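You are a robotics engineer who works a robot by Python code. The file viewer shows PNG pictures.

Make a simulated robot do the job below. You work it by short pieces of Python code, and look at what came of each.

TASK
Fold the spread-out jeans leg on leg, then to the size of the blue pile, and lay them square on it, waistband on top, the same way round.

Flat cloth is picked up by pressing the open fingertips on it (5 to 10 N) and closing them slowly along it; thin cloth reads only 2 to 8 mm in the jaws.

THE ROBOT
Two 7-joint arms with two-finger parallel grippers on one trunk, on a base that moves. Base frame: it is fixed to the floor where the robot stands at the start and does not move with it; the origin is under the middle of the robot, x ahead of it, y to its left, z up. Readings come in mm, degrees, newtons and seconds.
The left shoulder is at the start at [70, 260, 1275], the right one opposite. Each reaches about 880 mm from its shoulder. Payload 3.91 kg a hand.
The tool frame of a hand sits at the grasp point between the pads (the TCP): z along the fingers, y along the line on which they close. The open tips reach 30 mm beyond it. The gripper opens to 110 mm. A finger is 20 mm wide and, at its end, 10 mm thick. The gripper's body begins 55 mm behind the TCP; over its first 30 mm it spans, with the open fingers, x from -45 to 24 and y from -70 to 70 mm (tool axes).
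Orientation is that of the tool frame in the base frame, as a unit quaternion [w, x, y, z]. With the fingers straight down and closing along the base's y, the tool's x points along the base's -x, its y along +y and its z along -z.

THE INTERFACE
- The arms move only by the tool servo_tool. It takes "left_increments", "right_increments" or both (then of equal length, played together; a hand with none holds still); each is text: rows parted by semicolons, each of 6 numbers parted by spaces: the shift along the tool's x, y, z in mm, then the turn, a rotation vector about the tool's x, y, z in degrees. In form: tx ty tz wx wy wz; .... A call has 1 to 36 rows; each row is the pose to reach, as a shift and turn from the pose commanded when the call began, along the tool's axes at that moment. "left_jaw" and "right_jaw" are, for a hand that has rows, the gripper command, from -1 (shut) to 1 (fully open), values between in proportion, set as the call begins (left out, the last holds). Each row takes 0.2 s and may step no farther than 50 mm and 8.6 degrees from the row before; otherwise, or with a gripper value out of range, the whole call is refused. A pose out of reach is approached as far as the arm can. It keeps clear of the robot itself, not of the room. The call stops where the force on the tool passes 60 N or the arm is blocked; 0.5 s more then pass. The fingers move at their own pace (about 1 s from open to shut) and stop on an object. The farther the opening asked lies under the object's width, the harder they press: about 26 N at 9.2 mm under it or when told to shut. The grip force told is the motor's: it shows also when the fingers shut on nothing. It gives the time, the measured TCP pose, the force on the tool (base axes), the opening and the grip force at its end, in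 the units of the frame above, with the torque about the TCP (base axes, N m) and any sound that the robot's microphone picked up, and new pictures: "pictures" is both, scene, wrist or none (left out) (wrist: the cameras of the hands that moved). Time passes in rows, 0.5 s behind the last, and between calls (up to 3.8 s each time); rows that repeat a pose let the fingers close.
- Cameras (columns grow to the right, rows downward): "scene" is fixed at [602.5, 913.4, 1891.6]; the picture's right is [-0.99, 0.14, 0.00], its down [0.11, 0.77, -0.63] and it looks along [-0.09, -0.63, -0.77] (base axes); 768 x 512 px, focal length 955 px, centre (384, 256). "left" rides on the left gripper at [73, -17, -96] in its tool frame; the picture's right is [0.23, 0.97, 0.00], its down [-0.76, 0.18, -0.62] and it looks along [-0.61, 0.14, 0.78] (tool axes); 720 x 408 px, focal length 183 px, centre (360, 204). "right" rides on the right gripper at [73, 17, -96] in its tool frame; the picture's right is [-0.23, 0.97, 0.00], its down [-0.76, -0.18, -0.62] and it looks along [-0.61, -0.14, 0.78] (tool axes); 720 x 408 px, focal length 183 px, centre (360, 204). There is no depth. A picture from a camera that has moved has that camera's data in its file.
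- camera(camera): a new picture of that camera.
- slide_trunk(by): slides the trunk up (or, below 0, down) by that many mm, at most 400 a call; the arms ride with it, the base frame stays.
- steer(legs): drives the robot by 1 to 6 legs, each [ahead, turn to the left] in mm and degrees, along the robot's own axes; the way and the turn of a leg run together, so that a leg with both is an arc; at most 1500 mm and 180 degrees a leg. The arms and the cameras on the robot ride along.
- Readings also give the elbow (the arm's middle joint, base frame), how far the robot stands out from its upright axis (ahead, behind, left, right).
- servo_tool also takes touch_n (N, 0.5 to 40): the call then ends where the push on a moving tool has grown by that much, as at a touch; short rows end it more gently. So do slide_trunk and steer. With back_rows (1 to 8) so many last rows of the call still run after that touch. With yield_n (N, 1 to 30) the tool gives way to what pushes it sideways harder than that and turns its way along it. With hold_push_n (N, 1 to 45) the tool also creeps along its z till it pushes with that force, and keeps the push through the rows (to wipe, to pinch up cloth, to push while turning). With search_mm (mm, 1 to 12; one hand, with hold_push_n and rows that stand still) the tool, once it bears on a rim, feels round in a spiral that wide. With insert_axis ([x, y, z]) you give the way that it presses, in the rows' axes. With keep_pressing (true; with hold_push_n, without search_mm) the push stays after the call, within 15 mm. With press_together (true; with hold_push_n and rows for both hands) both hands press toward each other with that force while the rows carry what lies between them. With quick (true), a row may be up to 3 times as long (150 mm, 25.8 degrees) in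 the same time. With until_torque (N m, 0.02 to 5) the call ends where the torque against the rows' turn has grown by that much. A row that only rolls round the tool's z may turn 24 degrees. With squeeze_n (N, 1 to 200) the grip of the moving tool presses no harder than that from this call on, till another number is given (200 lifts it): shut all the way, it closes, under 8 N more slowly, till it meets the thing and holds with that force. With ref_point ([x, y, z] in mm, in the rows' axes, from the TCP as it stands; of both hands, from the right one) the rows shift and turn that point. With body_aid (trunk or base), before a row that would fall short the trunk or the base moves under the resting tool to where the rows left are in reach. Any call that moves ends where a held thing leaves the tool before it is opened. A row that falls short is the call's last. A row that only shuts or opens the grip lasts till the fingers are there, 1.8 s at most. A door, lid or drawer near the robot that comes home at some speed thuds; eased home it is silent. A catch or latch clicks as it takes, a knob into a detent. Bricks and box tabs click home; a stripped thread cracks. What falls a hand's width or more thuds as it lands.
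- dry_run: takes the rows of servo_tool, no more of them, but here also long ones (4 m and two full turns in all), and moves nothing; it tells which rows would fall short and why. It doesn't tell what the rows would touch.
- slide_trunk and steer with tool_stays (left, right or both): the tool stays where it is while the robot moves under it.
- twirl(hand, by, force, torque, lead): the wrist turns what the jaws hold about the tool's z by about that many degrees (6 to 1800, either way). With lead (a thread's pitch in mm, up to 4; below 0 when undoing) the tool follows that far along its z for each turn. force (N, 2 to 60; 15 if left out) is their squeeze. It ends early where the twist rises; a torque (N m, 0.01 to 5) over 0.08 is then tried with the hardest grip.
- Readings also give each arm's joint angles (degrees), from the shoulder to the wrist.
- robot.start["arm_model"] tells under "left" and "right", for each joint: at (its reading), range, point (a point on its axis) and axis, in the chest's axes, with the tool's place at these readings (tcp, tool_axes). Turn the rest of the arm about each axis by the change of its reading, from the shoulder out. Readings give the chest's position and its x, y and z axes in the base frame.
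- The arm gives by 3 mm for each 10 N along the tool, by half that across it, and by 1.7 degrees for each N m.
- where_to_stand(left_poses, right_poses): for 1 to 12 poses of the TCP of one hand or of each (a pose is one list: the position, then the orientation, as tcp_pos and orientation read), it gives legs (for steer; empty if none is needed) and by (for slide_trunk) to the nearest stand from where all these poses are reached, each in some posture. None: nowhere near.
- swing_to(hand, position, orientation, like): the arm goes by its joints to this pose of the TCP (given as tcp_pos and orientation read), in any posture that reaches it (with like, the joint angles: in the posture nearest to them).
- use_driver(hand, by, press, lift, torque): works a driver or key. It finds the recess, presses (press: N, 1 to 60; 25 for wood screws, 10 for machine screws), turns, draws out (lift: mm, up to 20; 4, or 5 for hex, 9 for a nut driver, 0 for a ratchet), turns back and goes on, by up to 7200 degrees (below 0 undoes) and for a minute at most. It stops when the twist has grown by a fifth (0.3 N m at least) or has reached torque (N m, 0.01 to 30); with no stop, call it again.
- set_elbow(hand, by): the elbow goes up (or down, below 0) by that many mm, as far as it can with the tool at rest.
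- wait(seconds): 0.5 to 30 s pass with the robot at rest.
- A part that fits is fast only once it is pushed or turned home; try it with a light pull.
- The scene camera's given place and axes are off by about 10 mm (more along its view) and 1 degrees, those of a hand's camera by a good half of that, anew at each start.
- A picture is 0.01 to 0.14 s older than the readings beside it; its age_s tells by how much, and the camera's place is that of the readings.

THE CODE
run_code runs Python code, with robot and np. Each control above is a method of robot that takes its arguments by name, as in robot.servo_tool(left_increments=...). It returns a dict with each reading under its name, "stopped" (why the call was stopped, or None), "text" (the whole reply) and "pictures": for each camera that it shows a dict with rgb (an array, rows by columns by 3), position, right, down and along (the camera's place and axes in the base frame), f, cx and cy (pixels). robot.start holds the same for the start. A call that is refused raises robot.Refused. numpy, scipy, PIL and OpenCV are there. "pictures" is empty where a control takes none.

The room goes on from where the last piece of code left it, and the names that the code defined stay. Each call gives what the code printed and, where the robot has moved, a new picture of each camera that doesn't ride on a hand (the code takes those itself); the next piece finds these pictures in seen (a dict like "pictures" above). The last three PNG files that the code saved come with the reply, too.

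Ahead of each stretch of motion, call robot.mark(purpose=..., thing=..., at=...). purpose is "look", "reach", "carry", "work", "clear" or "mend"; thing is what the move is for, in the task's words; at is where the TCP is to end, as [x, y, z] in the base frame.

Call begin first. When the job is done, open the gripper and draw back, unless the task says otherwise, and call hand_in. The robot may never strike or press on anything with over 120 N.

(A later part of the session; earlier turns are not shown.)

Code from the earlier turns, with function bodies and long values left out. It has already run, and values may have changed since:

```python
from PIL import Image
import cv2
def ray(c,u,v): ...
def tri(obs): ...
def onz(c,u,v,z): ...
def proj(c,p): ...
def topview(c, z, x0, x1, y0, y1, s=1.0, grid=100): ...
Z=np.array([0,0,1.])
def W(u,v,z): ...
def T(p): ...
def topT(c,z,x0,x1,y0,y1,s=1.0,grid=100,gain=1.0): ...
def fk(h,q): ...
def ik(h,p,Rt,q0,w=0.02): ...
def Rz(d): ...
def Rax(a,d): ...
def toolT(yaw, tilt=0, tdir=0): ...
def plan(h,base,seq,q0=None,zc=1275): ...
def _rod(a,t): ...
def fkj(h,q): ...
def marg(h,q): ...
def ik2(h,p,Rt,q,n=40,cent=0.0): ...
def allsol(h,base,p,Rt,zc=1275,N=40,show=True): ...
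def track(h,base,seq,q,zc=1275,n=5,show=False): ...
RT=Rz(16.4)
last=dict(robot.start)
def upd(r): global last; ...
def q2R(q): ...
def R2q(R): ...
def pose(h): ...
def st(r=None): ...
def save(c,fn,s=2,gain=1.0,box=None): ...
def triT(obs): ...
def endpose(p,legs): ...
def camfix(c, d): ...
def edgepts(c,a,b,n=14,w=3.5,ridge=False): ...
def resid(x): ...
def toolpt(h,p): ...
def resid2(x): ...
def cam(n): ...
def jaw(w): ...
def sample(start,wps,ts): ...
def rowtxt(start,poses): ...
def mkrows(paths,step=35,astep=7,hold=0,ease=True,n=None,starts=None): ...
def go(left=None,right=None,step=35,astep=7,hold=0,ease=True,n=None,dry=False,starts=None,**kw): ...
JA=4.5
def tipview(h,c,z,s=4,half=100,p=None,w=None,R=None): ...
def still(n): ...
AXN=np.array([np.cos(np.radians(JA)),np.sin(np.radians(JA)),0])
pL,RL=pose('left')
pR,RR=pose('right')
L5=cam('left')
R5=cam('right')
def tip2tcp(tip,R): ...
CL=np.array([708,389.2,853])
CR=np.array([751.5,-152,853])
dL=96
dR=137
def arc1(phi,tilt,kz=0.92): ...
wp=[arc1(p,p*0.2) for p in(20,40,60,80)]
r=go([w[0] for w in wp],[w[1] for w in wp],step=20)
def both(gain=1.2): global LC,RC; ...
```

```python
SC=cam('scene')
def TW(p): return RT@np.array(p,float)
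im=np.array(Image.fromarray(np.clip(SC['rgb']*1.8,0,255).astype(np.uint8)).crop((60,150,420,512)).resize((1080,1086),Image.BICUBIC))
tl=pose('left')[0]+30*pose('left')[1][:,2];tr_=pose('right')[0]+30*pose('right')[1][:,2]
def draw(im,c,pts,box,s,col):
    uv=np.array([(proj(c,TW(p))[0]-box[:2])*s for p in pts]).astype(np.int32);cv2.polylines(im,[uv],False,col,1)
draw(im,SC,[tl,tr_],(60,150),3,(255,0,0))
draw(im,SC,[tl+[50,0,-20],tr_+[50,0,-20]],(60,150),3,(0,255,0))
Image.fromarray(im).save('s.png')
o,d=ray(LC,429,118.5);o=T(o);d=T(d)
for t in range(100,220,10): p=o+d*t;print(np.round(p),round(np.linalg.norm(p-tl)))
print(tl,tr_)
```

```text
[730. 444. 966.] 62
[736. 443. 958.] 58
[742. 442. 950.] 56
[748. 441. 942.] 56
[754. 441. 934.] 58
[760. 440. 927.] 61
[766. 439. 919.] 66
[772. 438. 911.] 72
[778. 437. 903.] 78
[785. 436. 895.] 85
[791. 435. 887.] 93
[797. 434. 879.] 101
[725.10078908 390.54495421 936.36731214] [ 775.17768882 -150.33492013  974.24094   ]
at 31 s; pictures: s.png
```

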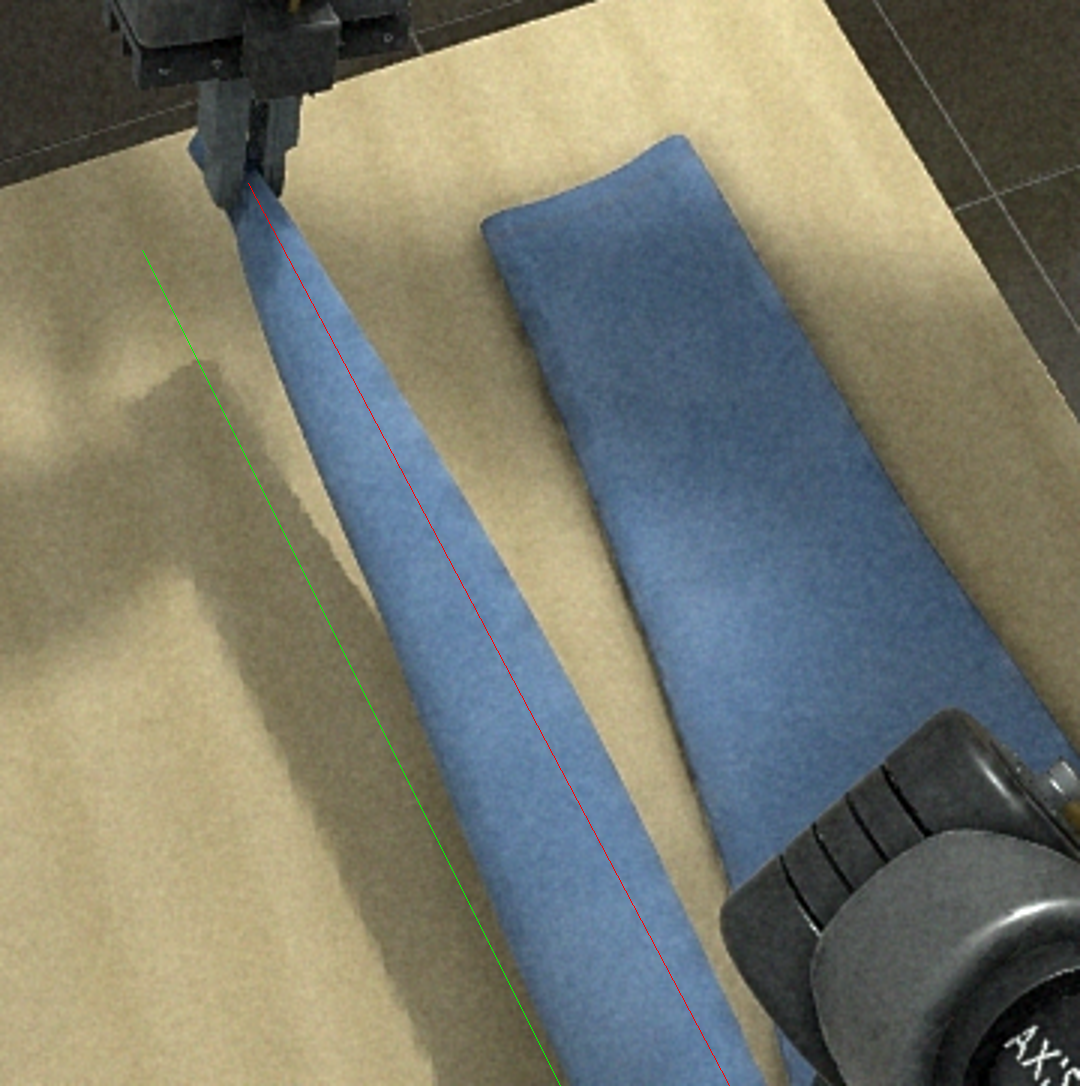

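```python
def arc1b(phi,tilt,zadd,slack):
    o=arc1(phi,tilt);A=np.array([-AXN[1],AXN[0],0])
    return [(o[0][0]+Z*zadd,o[0][1]),(o[1][0]+Z*zadd+A*slack,o[1][1])]
wp=[arc1b(100,22,0,1),arc1b(120,28,0,2),arc1b(140,33,2,3),arc1b(160,37,4,3)]
for w in wp: print(np.round(w[0][0]),np.round(w[1][0]))
r=go([w[0] for w in wp],[w[1] for w in wp],step=20,dry=True)
```

```text
[680. 387. 968.] [ 717. -154. 1005.]
[646. 384. 956.] [ 669. -156.  989.]
[618. 382. 937.] [ 630. -159.  961.]
[600. 381. 911.] [ 605. -161.  924.]
left hand would fall short: row 8, 9, 10, 11, 12, 13 (row 8: joint 3, 5 at its end (1 is at the shoulder); short by 12.0 mm and 2.0 degrees; another posture of the arm reaches the last pose; with body_aid the robot looks for a place from which the rows are in reach)
at 31 s; pictures: scene
```

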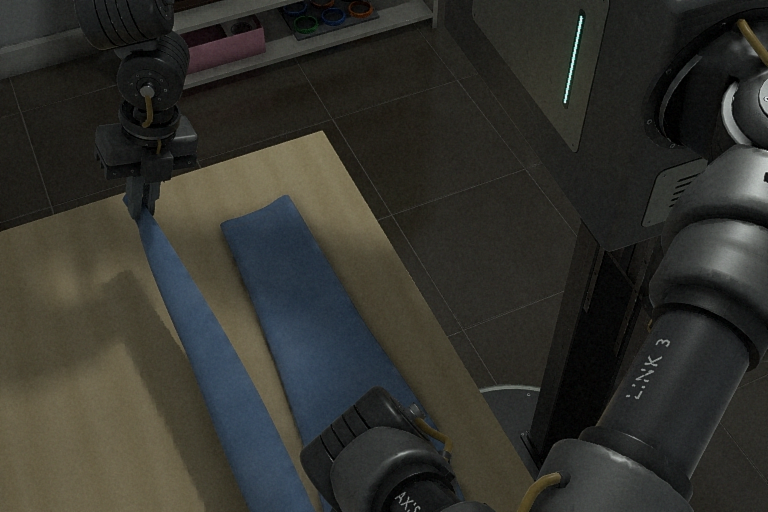

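```python
def arc1c(phi,tl,tr,zadd,slack,side=0):
    A=np.array([-AXN[1],AXN[0],0])
    l=arc1(phi,tl)[0];r_=arc1(phi,tr)[1]
    return [(l[0]+Z*zadd,l[1]),(r_[0]+Z*zadd+A*slack,r_[1])]
for TL in (32,28,24,20):
    wp=[arc1c(100,16+(TL-16)*.2,22,0,1),arc1c(120,16+(TL-16)*.45,28,0,2),arc1c(140,16+(TL-16)*.7,33,2,3),arc1c(160,16+(TL-16)*.9,37,4,3),arc1c(175,TL,38,6,3)]
    print(TL);r=go([w[0] for w in wp],[w[1] for w in wp],step=14,dry=True)
```

```text
32
left hand would fall short: row 14, 15, 16, 17, 18, 19, 20, 21 (row 14: joint 3, 5 at its end (1 is at the shoulder); short by 9.0 mm and 1.0 degrees; another posture of the arm reaches the last pose; with body_aid the robot looks for a place from which the rows are in reach)
28
left hand would fall short: row 19, 20 (row 19: joint 3, 5 at its end (1 is at the shoulder); short by 5.0 mm and 1.0 degrees; another posture of the arm reaches the last pose; with body_aid the robot looks for a place from which the rows are in reach)
24
every row is in reach
20
every row is in reach
at 31 s; pictures: scene
```

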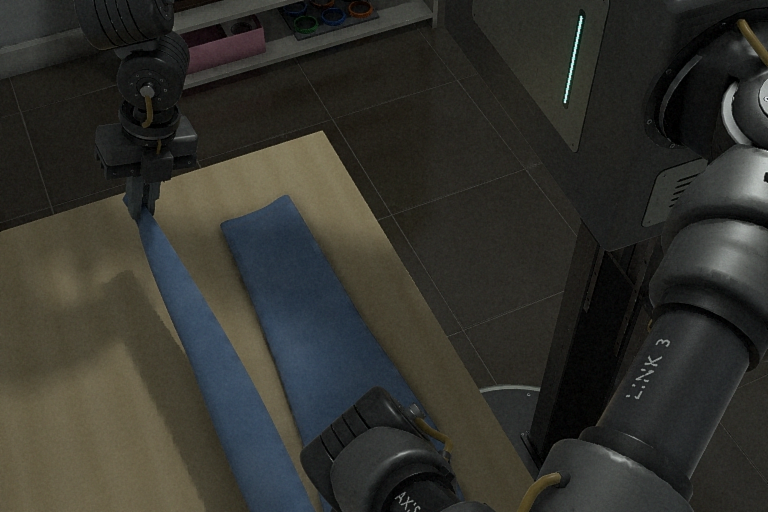

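```python
TL=25
wp=[arc1c(100,16+(TL-16)*.2,22,0,1),arc1c(120,16+(TL-16)*.45,28,0,2),arc1c(140,16+(TL-16)*.7,34,2,3),arc1c(163,TL,40,4,3)]
r=go([w[0] for w in wp],[w[1] for w in wp],step=20)
both()
```

```text
stopped: None t 33.9
left T [603.6 381.6 910.5] z [ 0.42  0.04 -0.91] y [0.9  0.06 0.42] F [ 0.3 -0.5 -0.4] w 6.8 gf 2.9 q [  66.   24. -135.  129.  -77.  -73.  123.]
right T [ 601.3 -162.4  916.2] z [ 0.64  0.05 -0.77] y [-0.76 -0.07 -0.64] F [-0.3  0.4  0.2] w 6.7 gf 3.5 q [ 15.  55. -94. 127.  55. -55. -55.]
base [232.9, 207.7, 14.3] chest [236.8, 206.5, 1400.2]
at 34 s; pictures: scene, l.png, r.png
```

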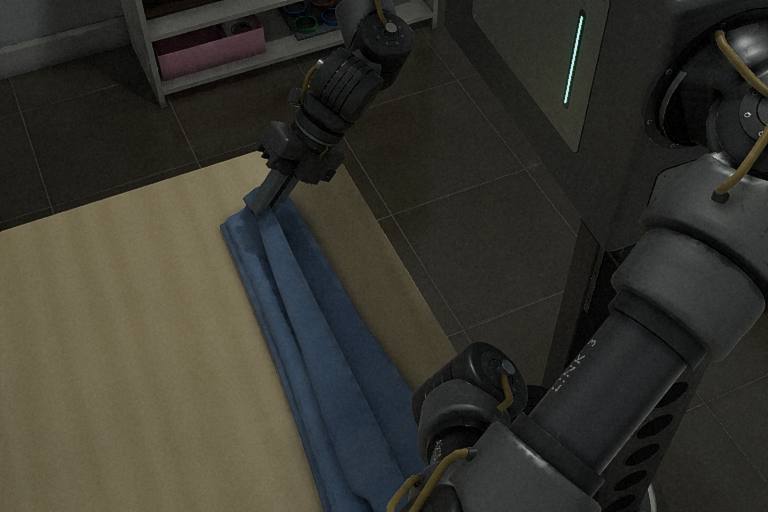

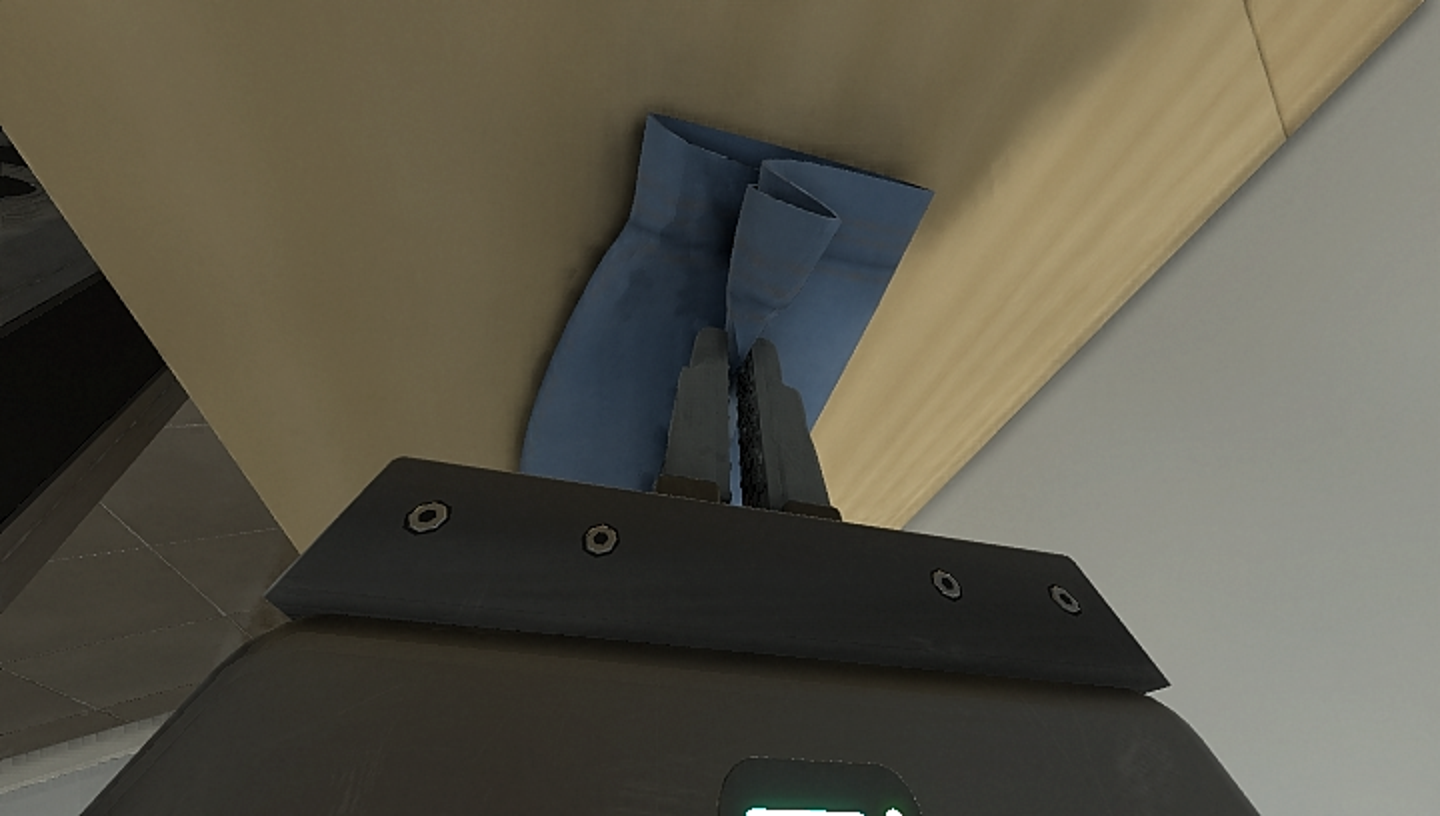

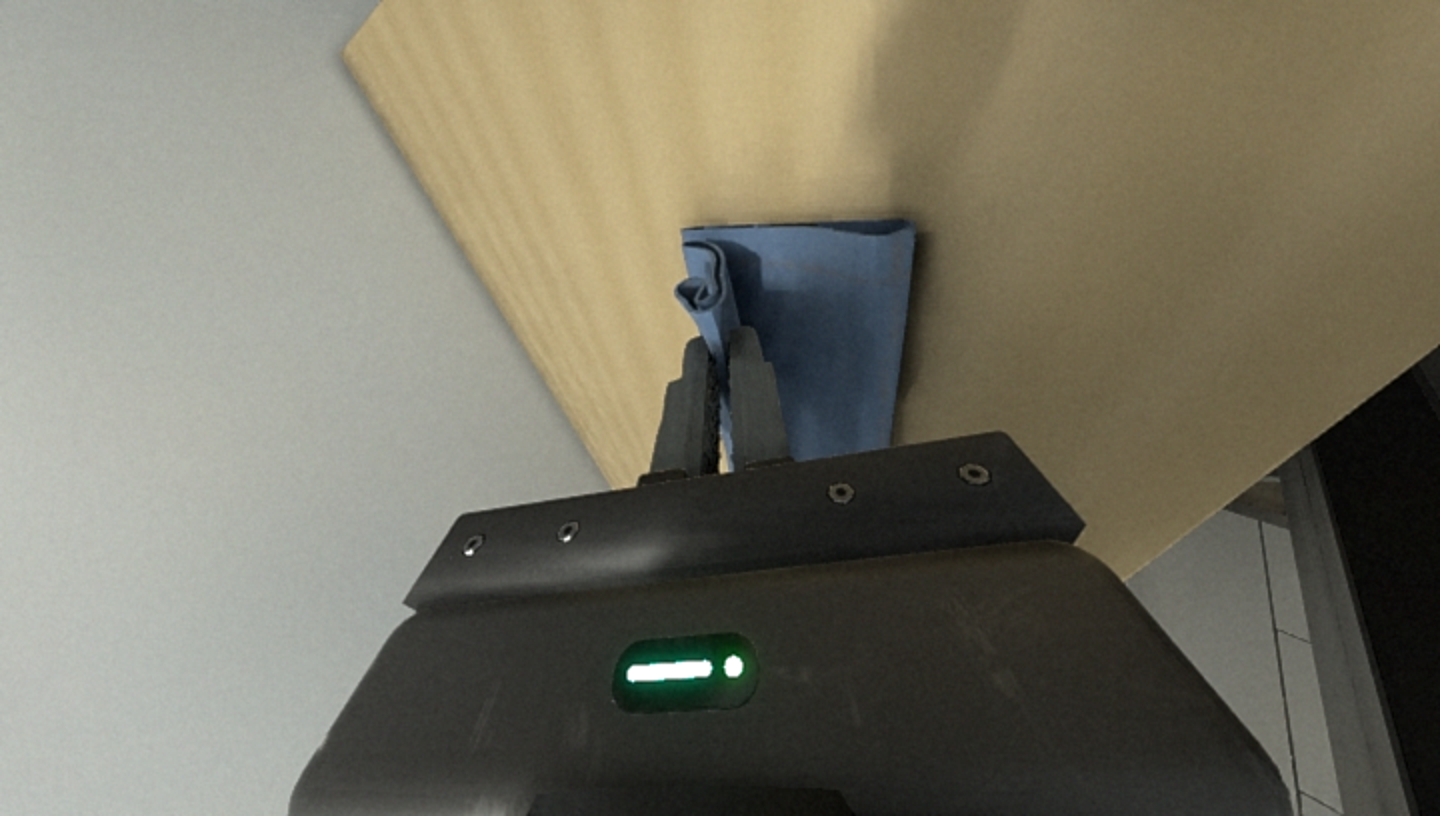

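```python
SC=cam('scene');save(SC,'s.png',s=4,gain=2.0,box=(190,170,470,512))
save(LC,'l.png',s=5,gain=1.4,box=(240,40,500,260));save(RC,'r.png',s=6,gain=1.4,box=(300,90,500,250))
```

```text
at 34 s; pictures: s.png, l.png, r.png
```

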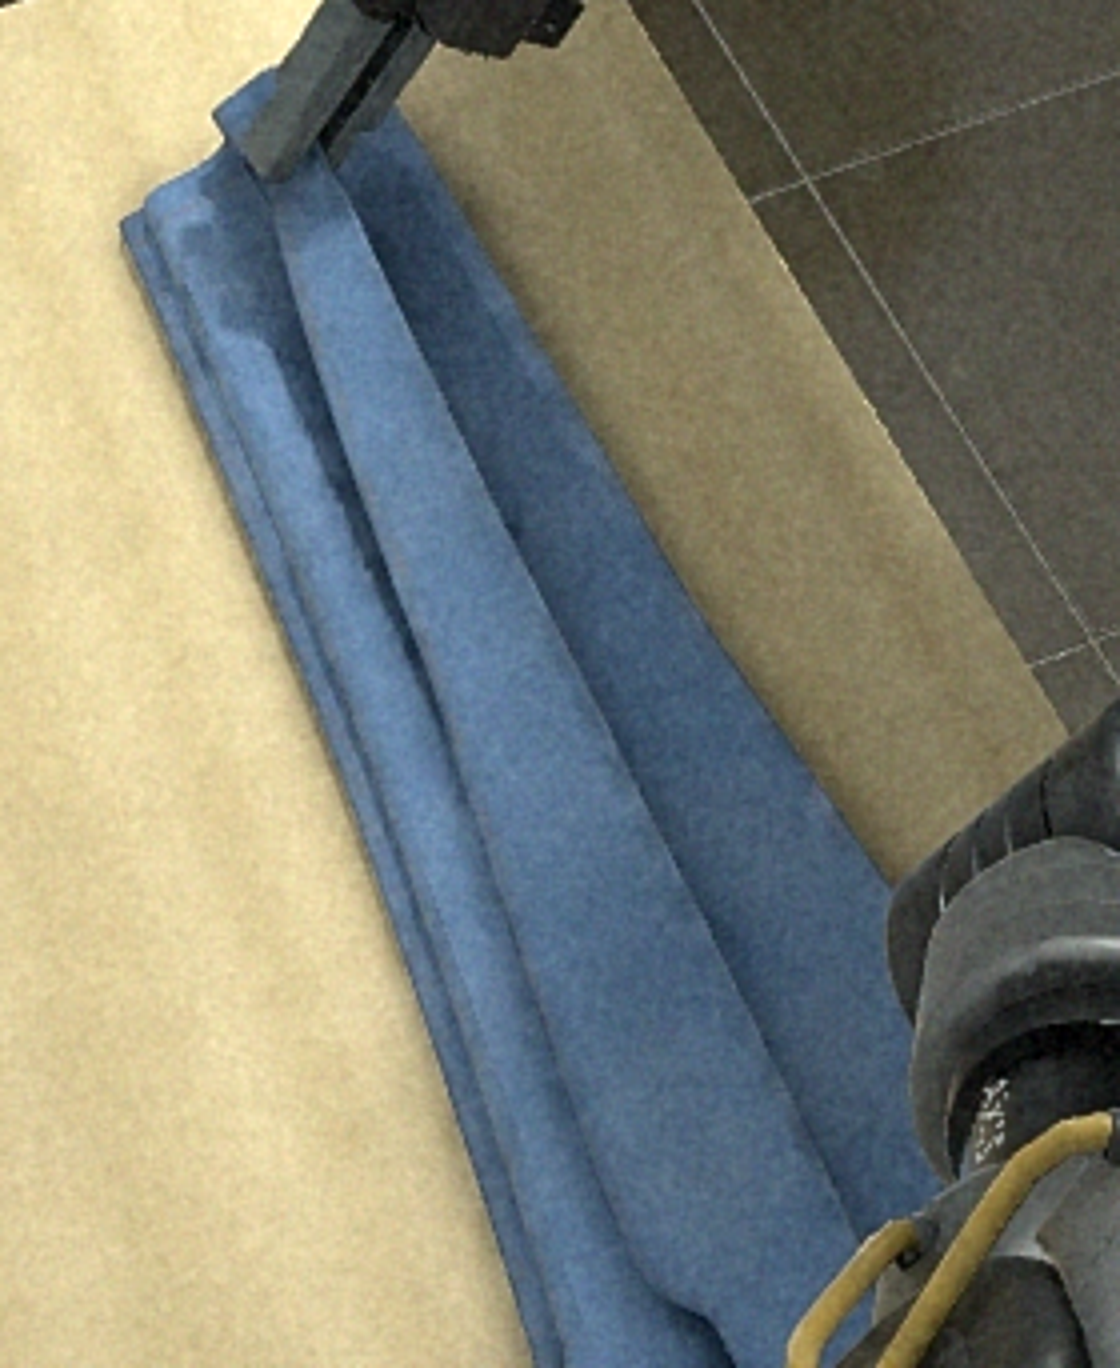

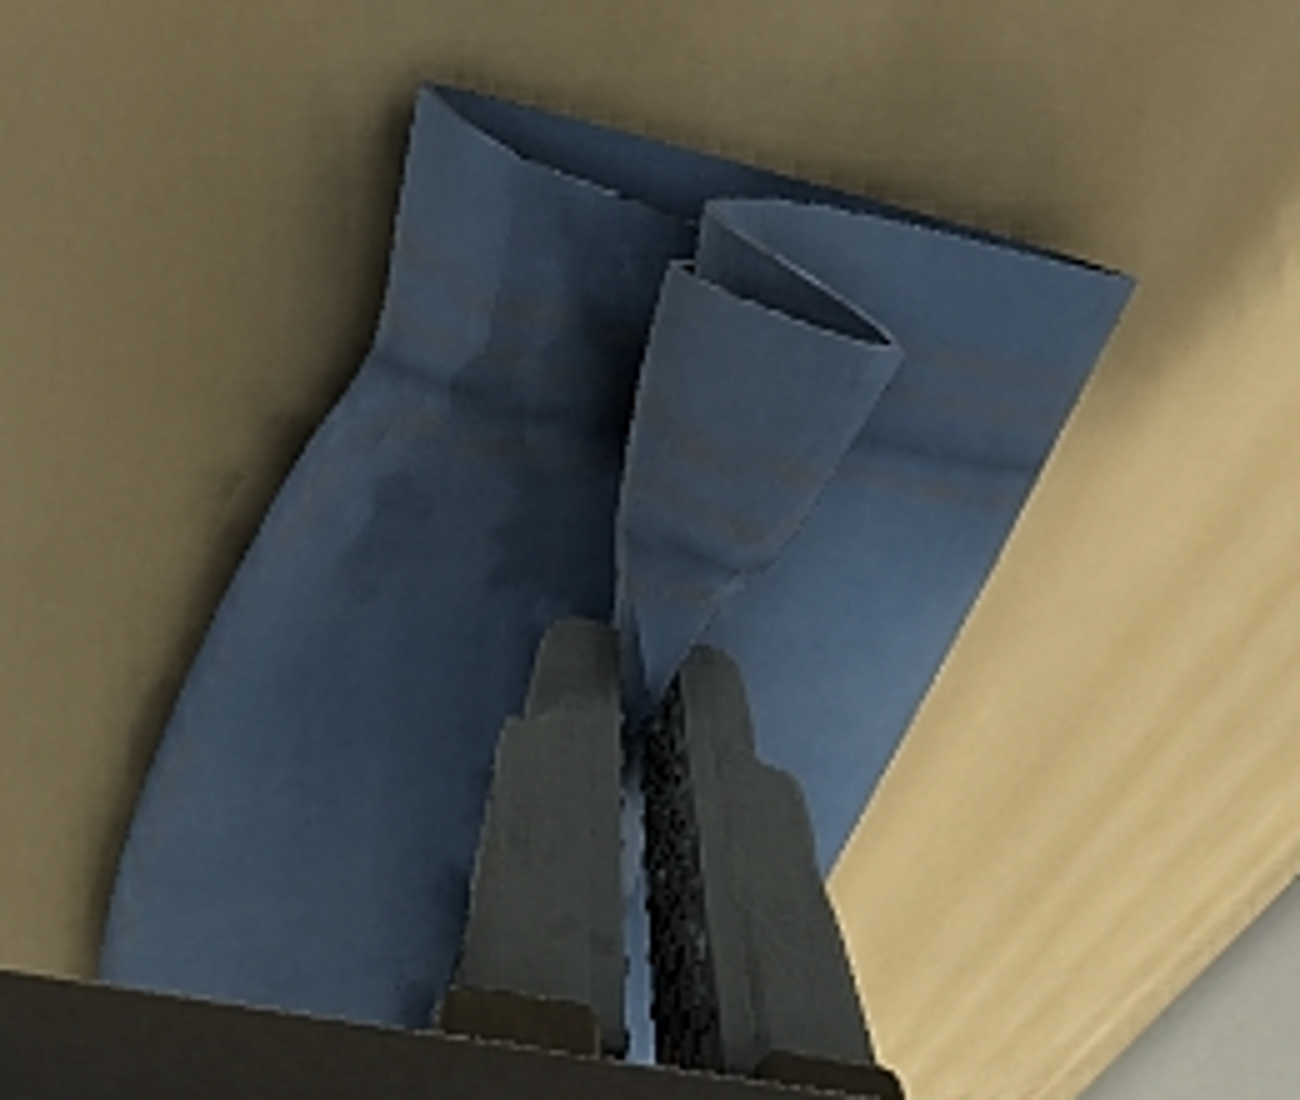

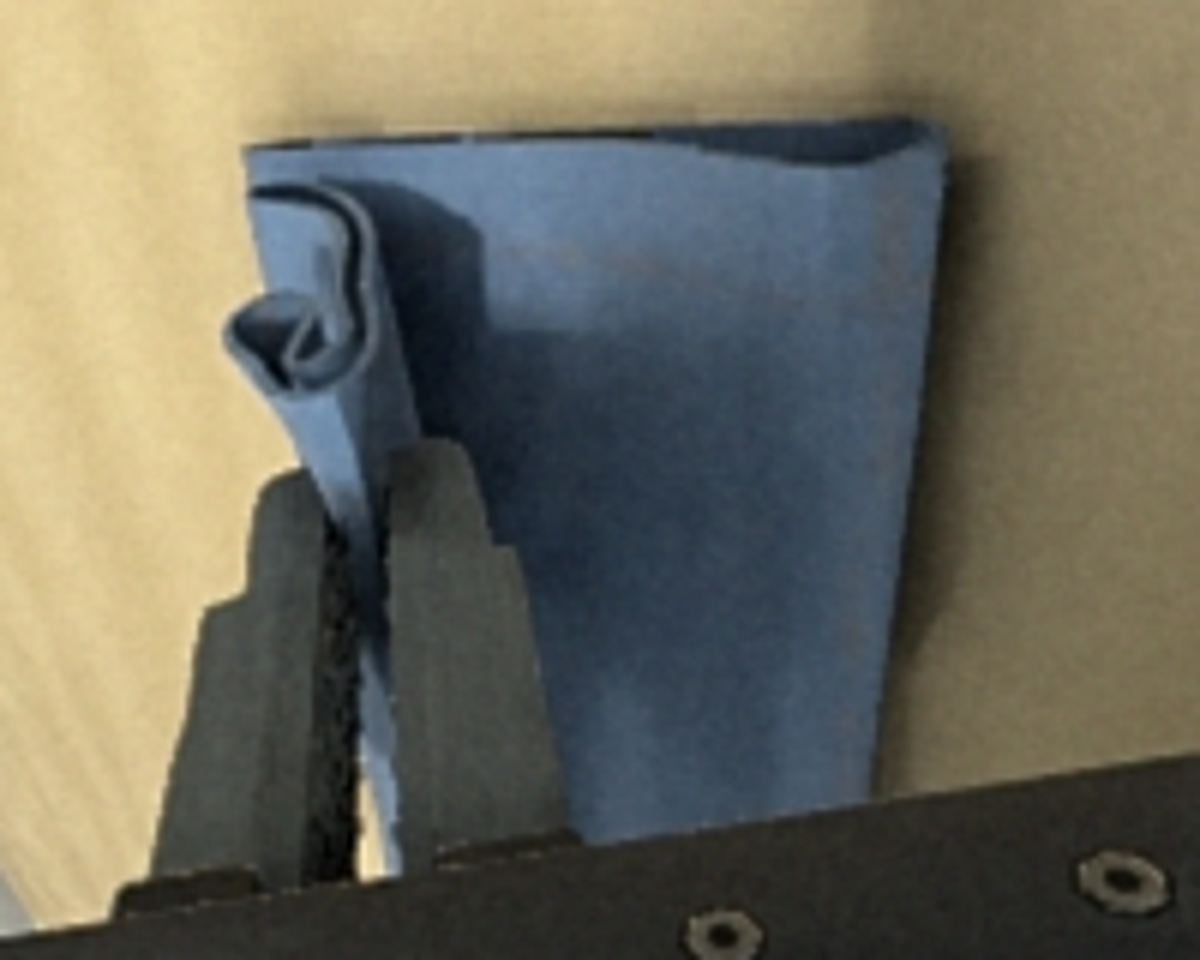

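```python
pL,RL=pose('left');pR,RR=pose('right')
robot.mark(purpose='work',thing='jeans',at=[float(x) for x in TW(pL)])
r=go([(pL+[0,0,-2],RL)],[(pR+[0,-4,-4],RR)],n=2,hold=2,left_jaw=jaw(60),right_jaw=jaw(56))
SC=cam('scene');save(SC,'s.png',s=3,gain=2.0,box=(190,170,470,512))
LC=cam('left');RC=cam('right')
save(LC,'l.png',s=4,gain=1.4,box=(220,40,520,260));save(RC,'r.png',s=5,gain=1.4,box=(280,90,520,250))
```

```text
stopped: None t 35.0
left T [603.9 381.6 908.1] z [ 0.42  0.04 -0.91] y [0.9  0.07 0.42] F [ 0.3 -0.2 -0.4] w 59.6 gf 0.0 q [  66.   25. -135.  128.  -74.  -73.  120.]
right T [ 601.4 -166.4  912.2] z [ 0.64  0.05 -0.77] y [-0.76 -0.07 -0.64] F [-0.2  0.3  0.4] w 55.8 gf 0.1 q [ 15.  55. -94. 126.  53. -54. -53.]
base [233.0, 207.7, 14.3] chest [236.9, 206.4, 1400.3]
at 35 s; pictures: scene, s.png, l.png, r.png
```

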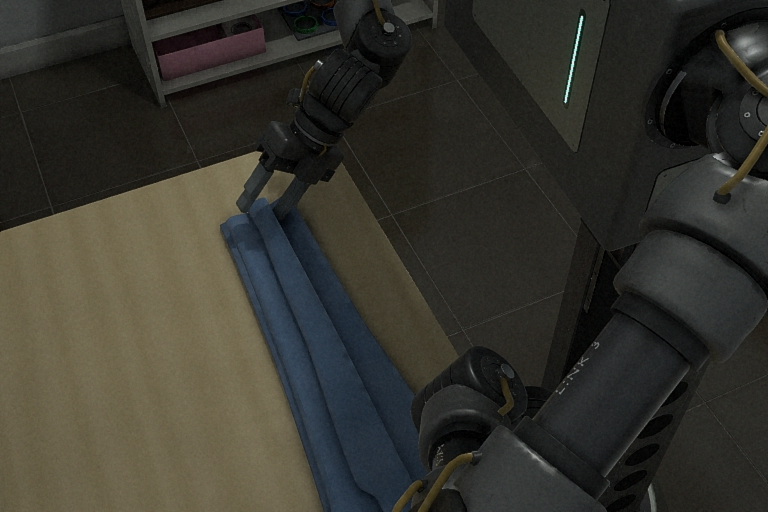

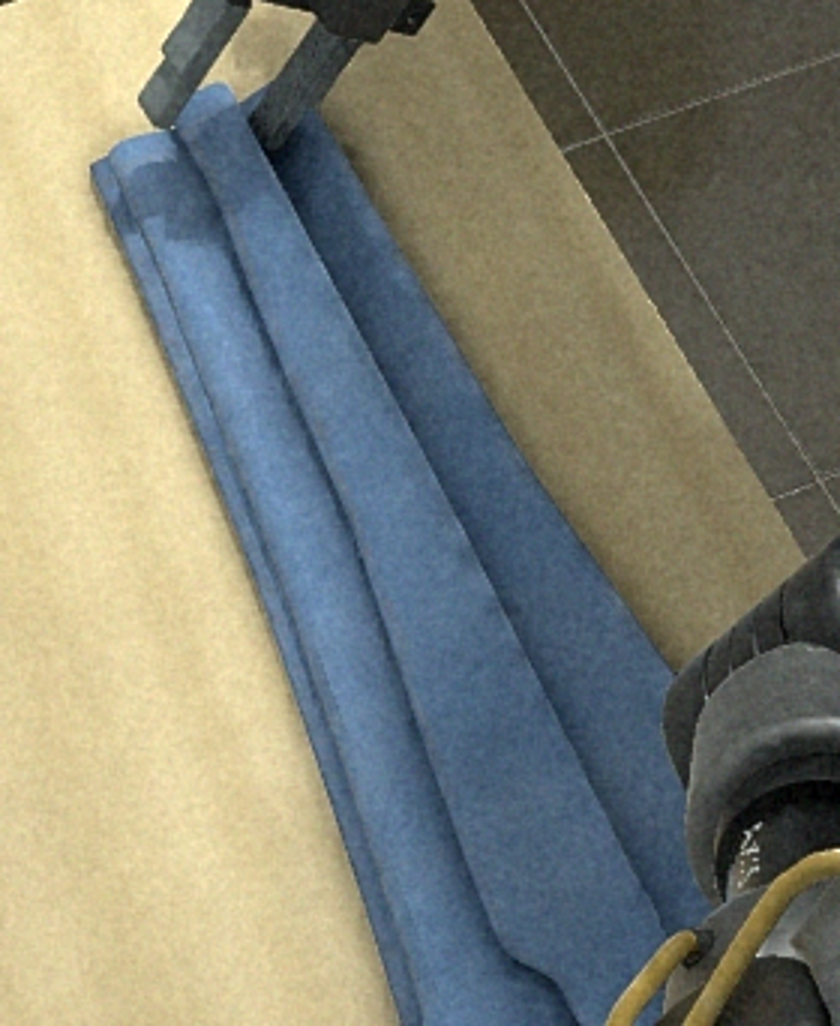

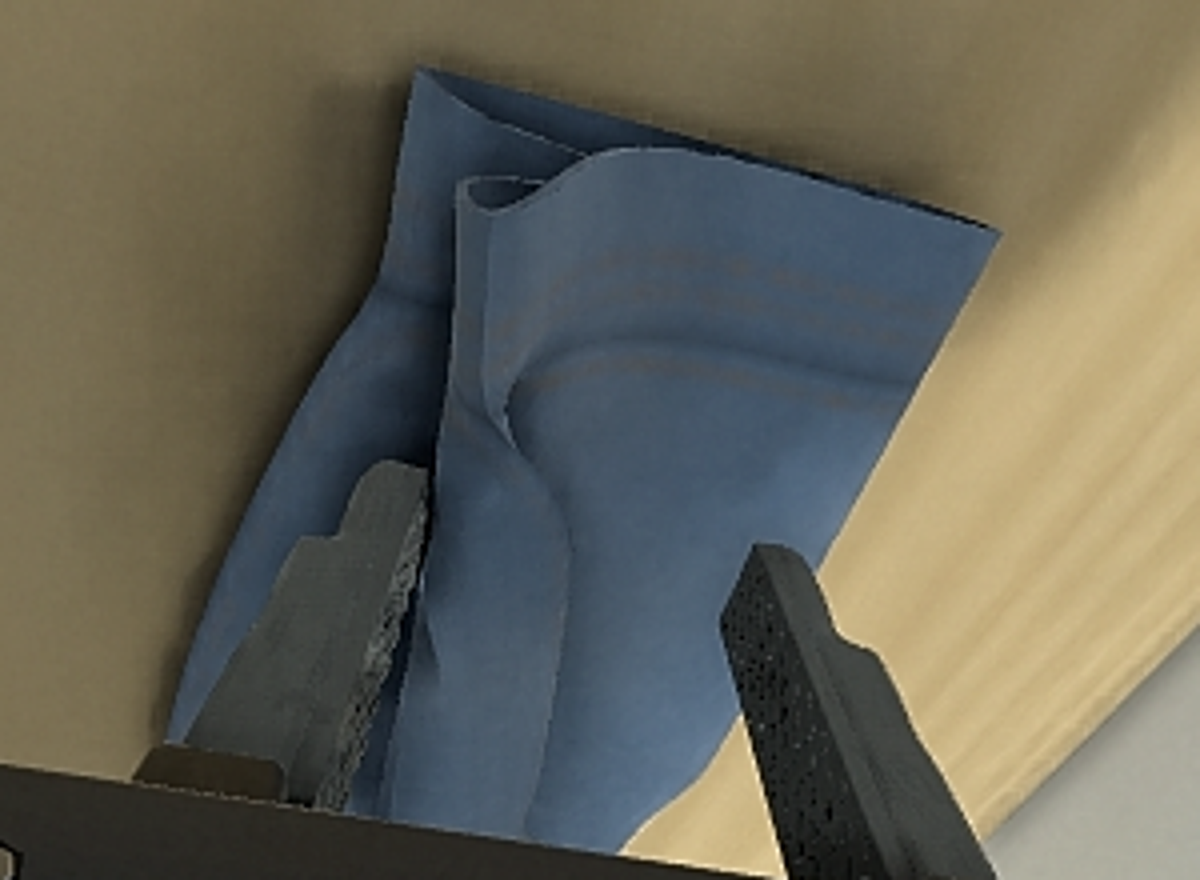

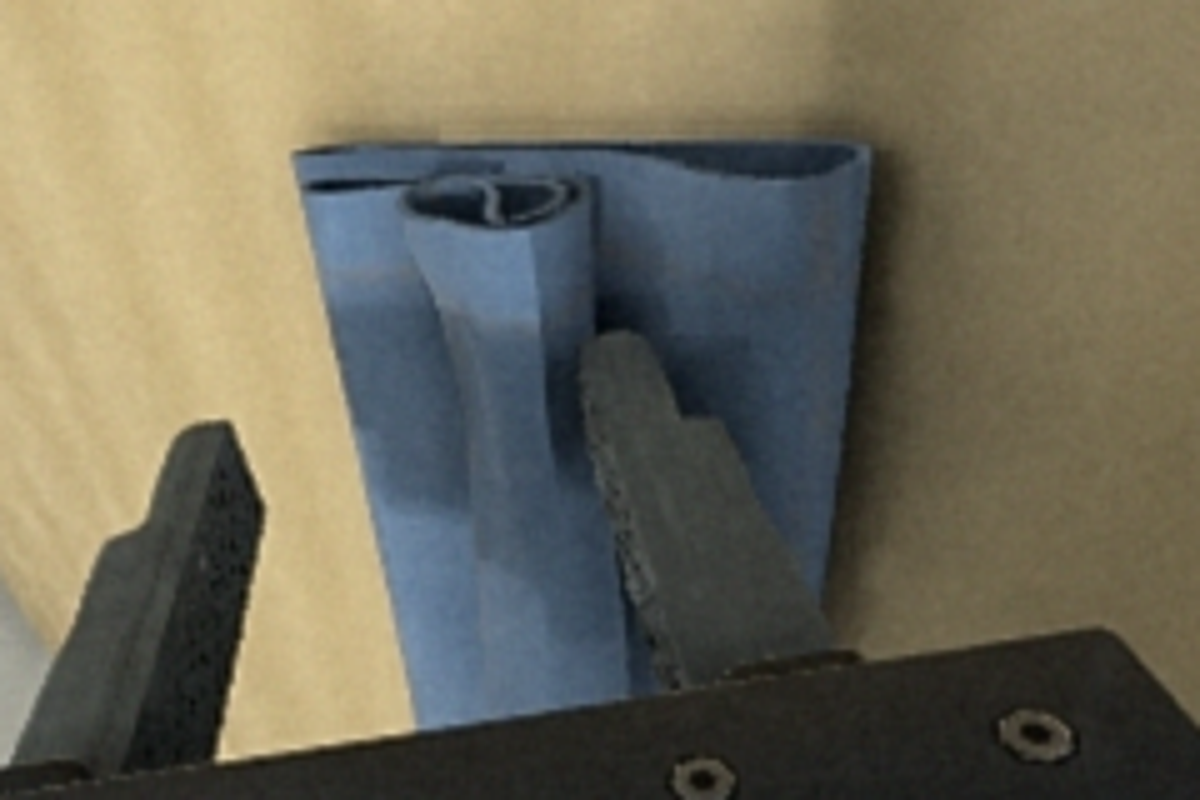

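```python
wl=[((600,378,906),toolT(-90+JA,8,JA)),((548,372,904),toolT(-90+JA,0,JA))]
wr=[((600,-164,907),toolT(90+JA,12,JA)),((552,-166,903),toolT(90+JA,0,JA))]
go(wl,wr,step=12,dry=True)
robot.mark(purpose='work',thing='jeans',at=[float(x) for x in TW((548,372,904))])
r=go(wl,wr,step=12)
SC=cam('scene');save(SC,'s.png',s=3,gain=2.0,box=(190,170,490,512))
LC=cam('left');RC=cam('right')
save(LC,'l.png',s=3,gain=1.4,box=(220,20,620,280));save(RC,'r.png',s=3,gain=1.4,box=(120,40,520,270))
```

```text
every row is in reach
stopped: None t 37.9
left T [547.8 372.8 904.4] z [-0.  0. -1.] y [ 1.    0.08 -0.  ] F [ 0.2  0.3 -0.3] w 59.6 gf 0.1 q [  65.   36. -123.  129.  -62.  -45.   94.]
right T [ 551.7 -165.9  903.5] z [ 0.  0. -1.] y [-1.   -0.07 -0.  ] F [ 0.2 -0.1  0.1] w 55.8 gf 0.0 q [  57.   47. -107.  126.  -67.  -42.   66.]
base [233.0, 207.7, 14.3] chest [236.7, 206.7, 1399.1]
at 38 s; pictures: scene, s.png, l.png, r.png
```

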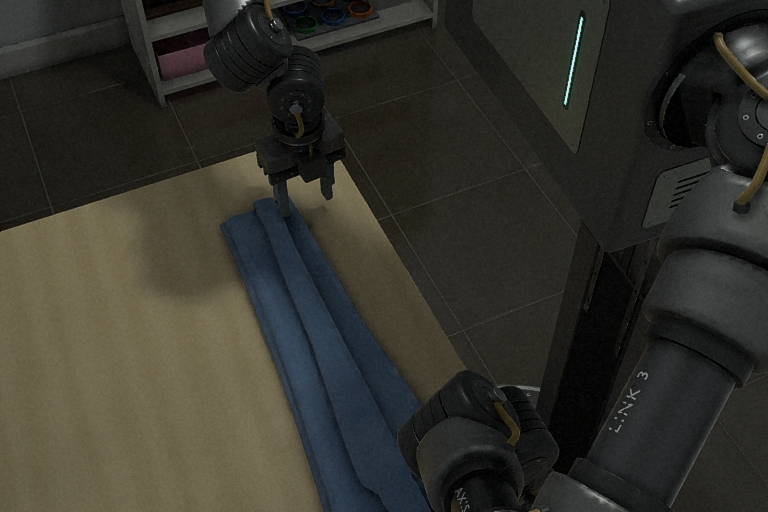

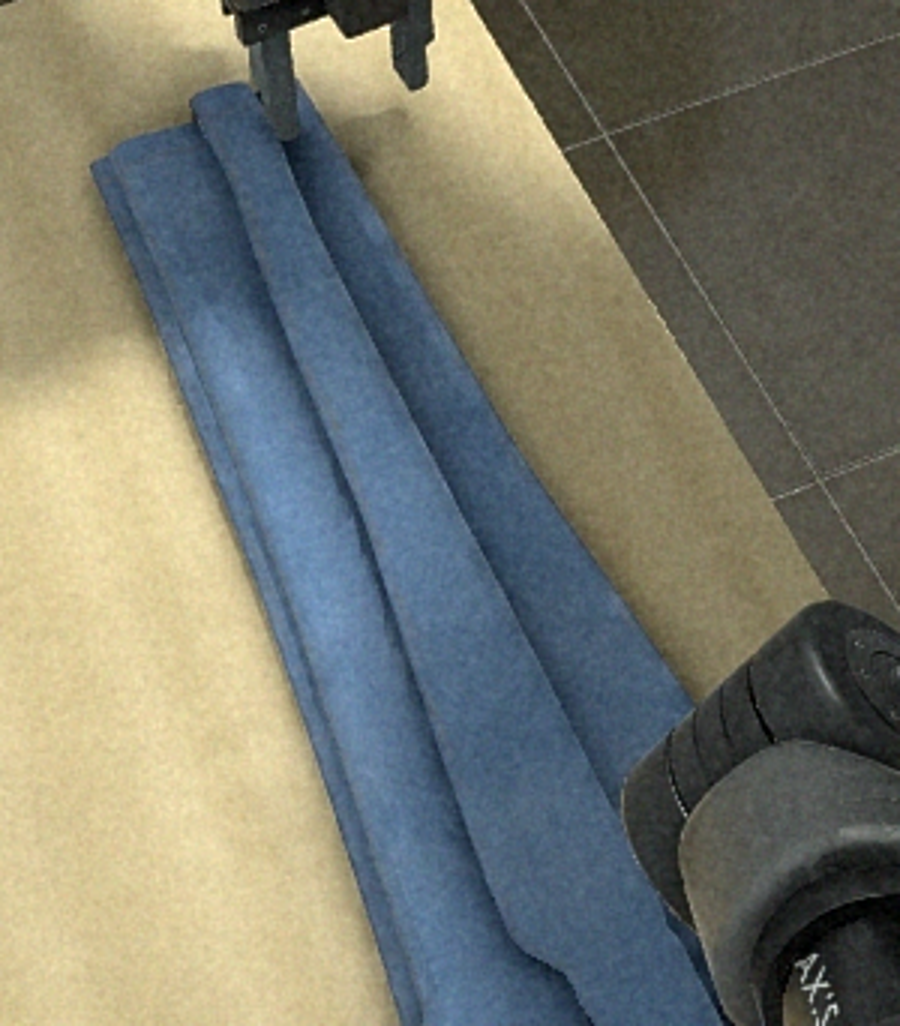

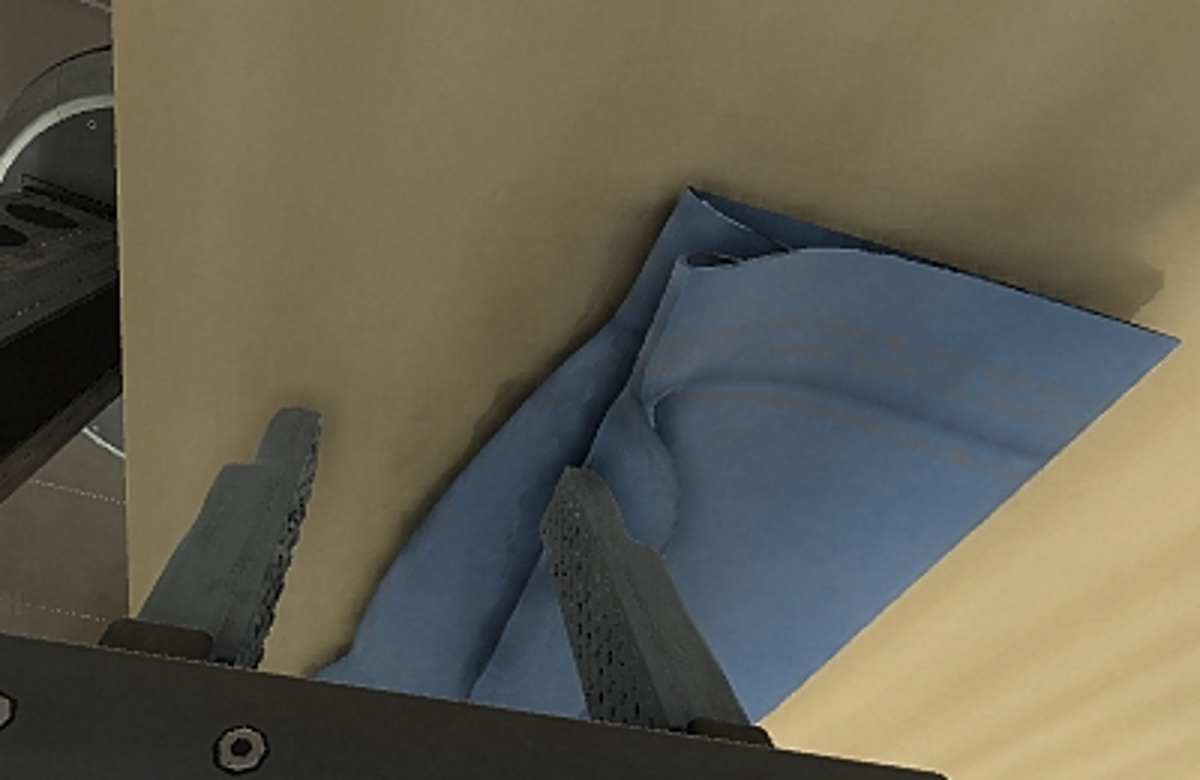

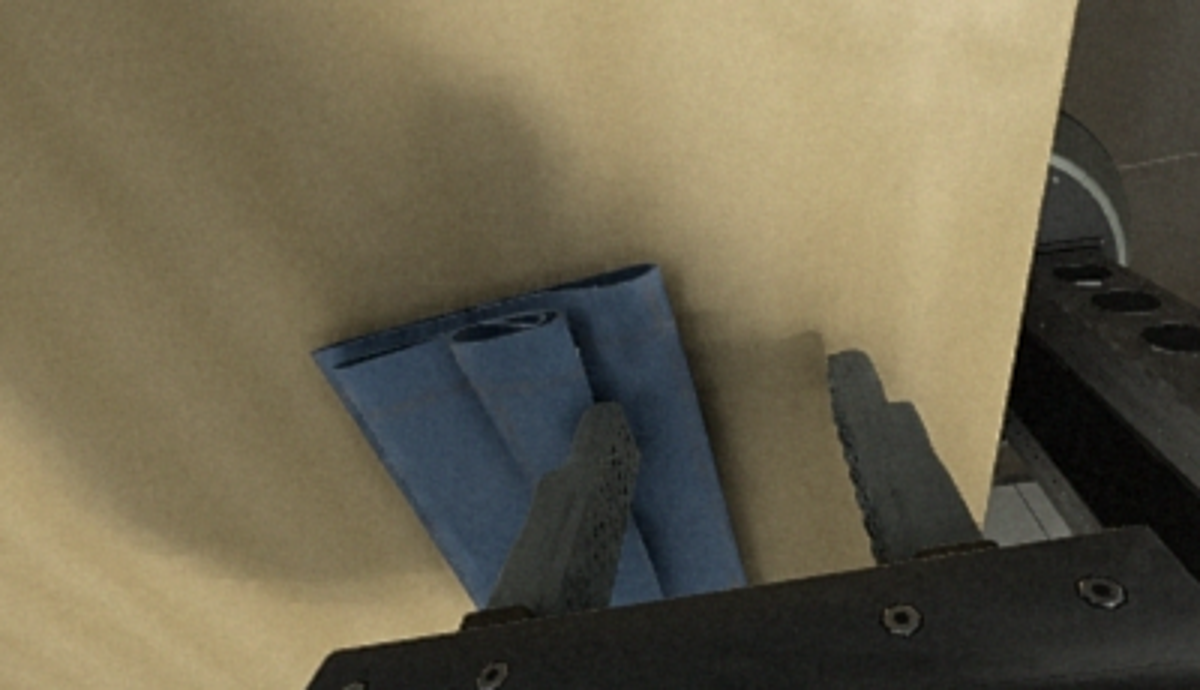

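```python
HIST=[]
def snap():
    global SC,LC,RC
    SC=cam('scene');LC=cam('left');RC=cam('right');HIST.append(dict(S=SC,L=LC,R=RC,t=last['time_s']));return len(HIST)-1
HIST.append(dict(S=SC,L=LC,R=RC,t=last['time_s']))
Image.fromarray(topT(SC,863,480,780,-240,380,2.5,grid=50,gain=2.0)).save('ts.png')
Image.fromarray(np.hstack([topT(LC,863,500,760,240,500,3,grid=20,gain=1.5),topT(RC,863,500,760,-240,20,3,grid=20,gain=1.5)])).save('t.png')
save(RC,'r.png',s=10,gain=1.8,box=(215,120,365,220))
```

```text
at 38 s; pictures: ts.png, t.png, r.png
```

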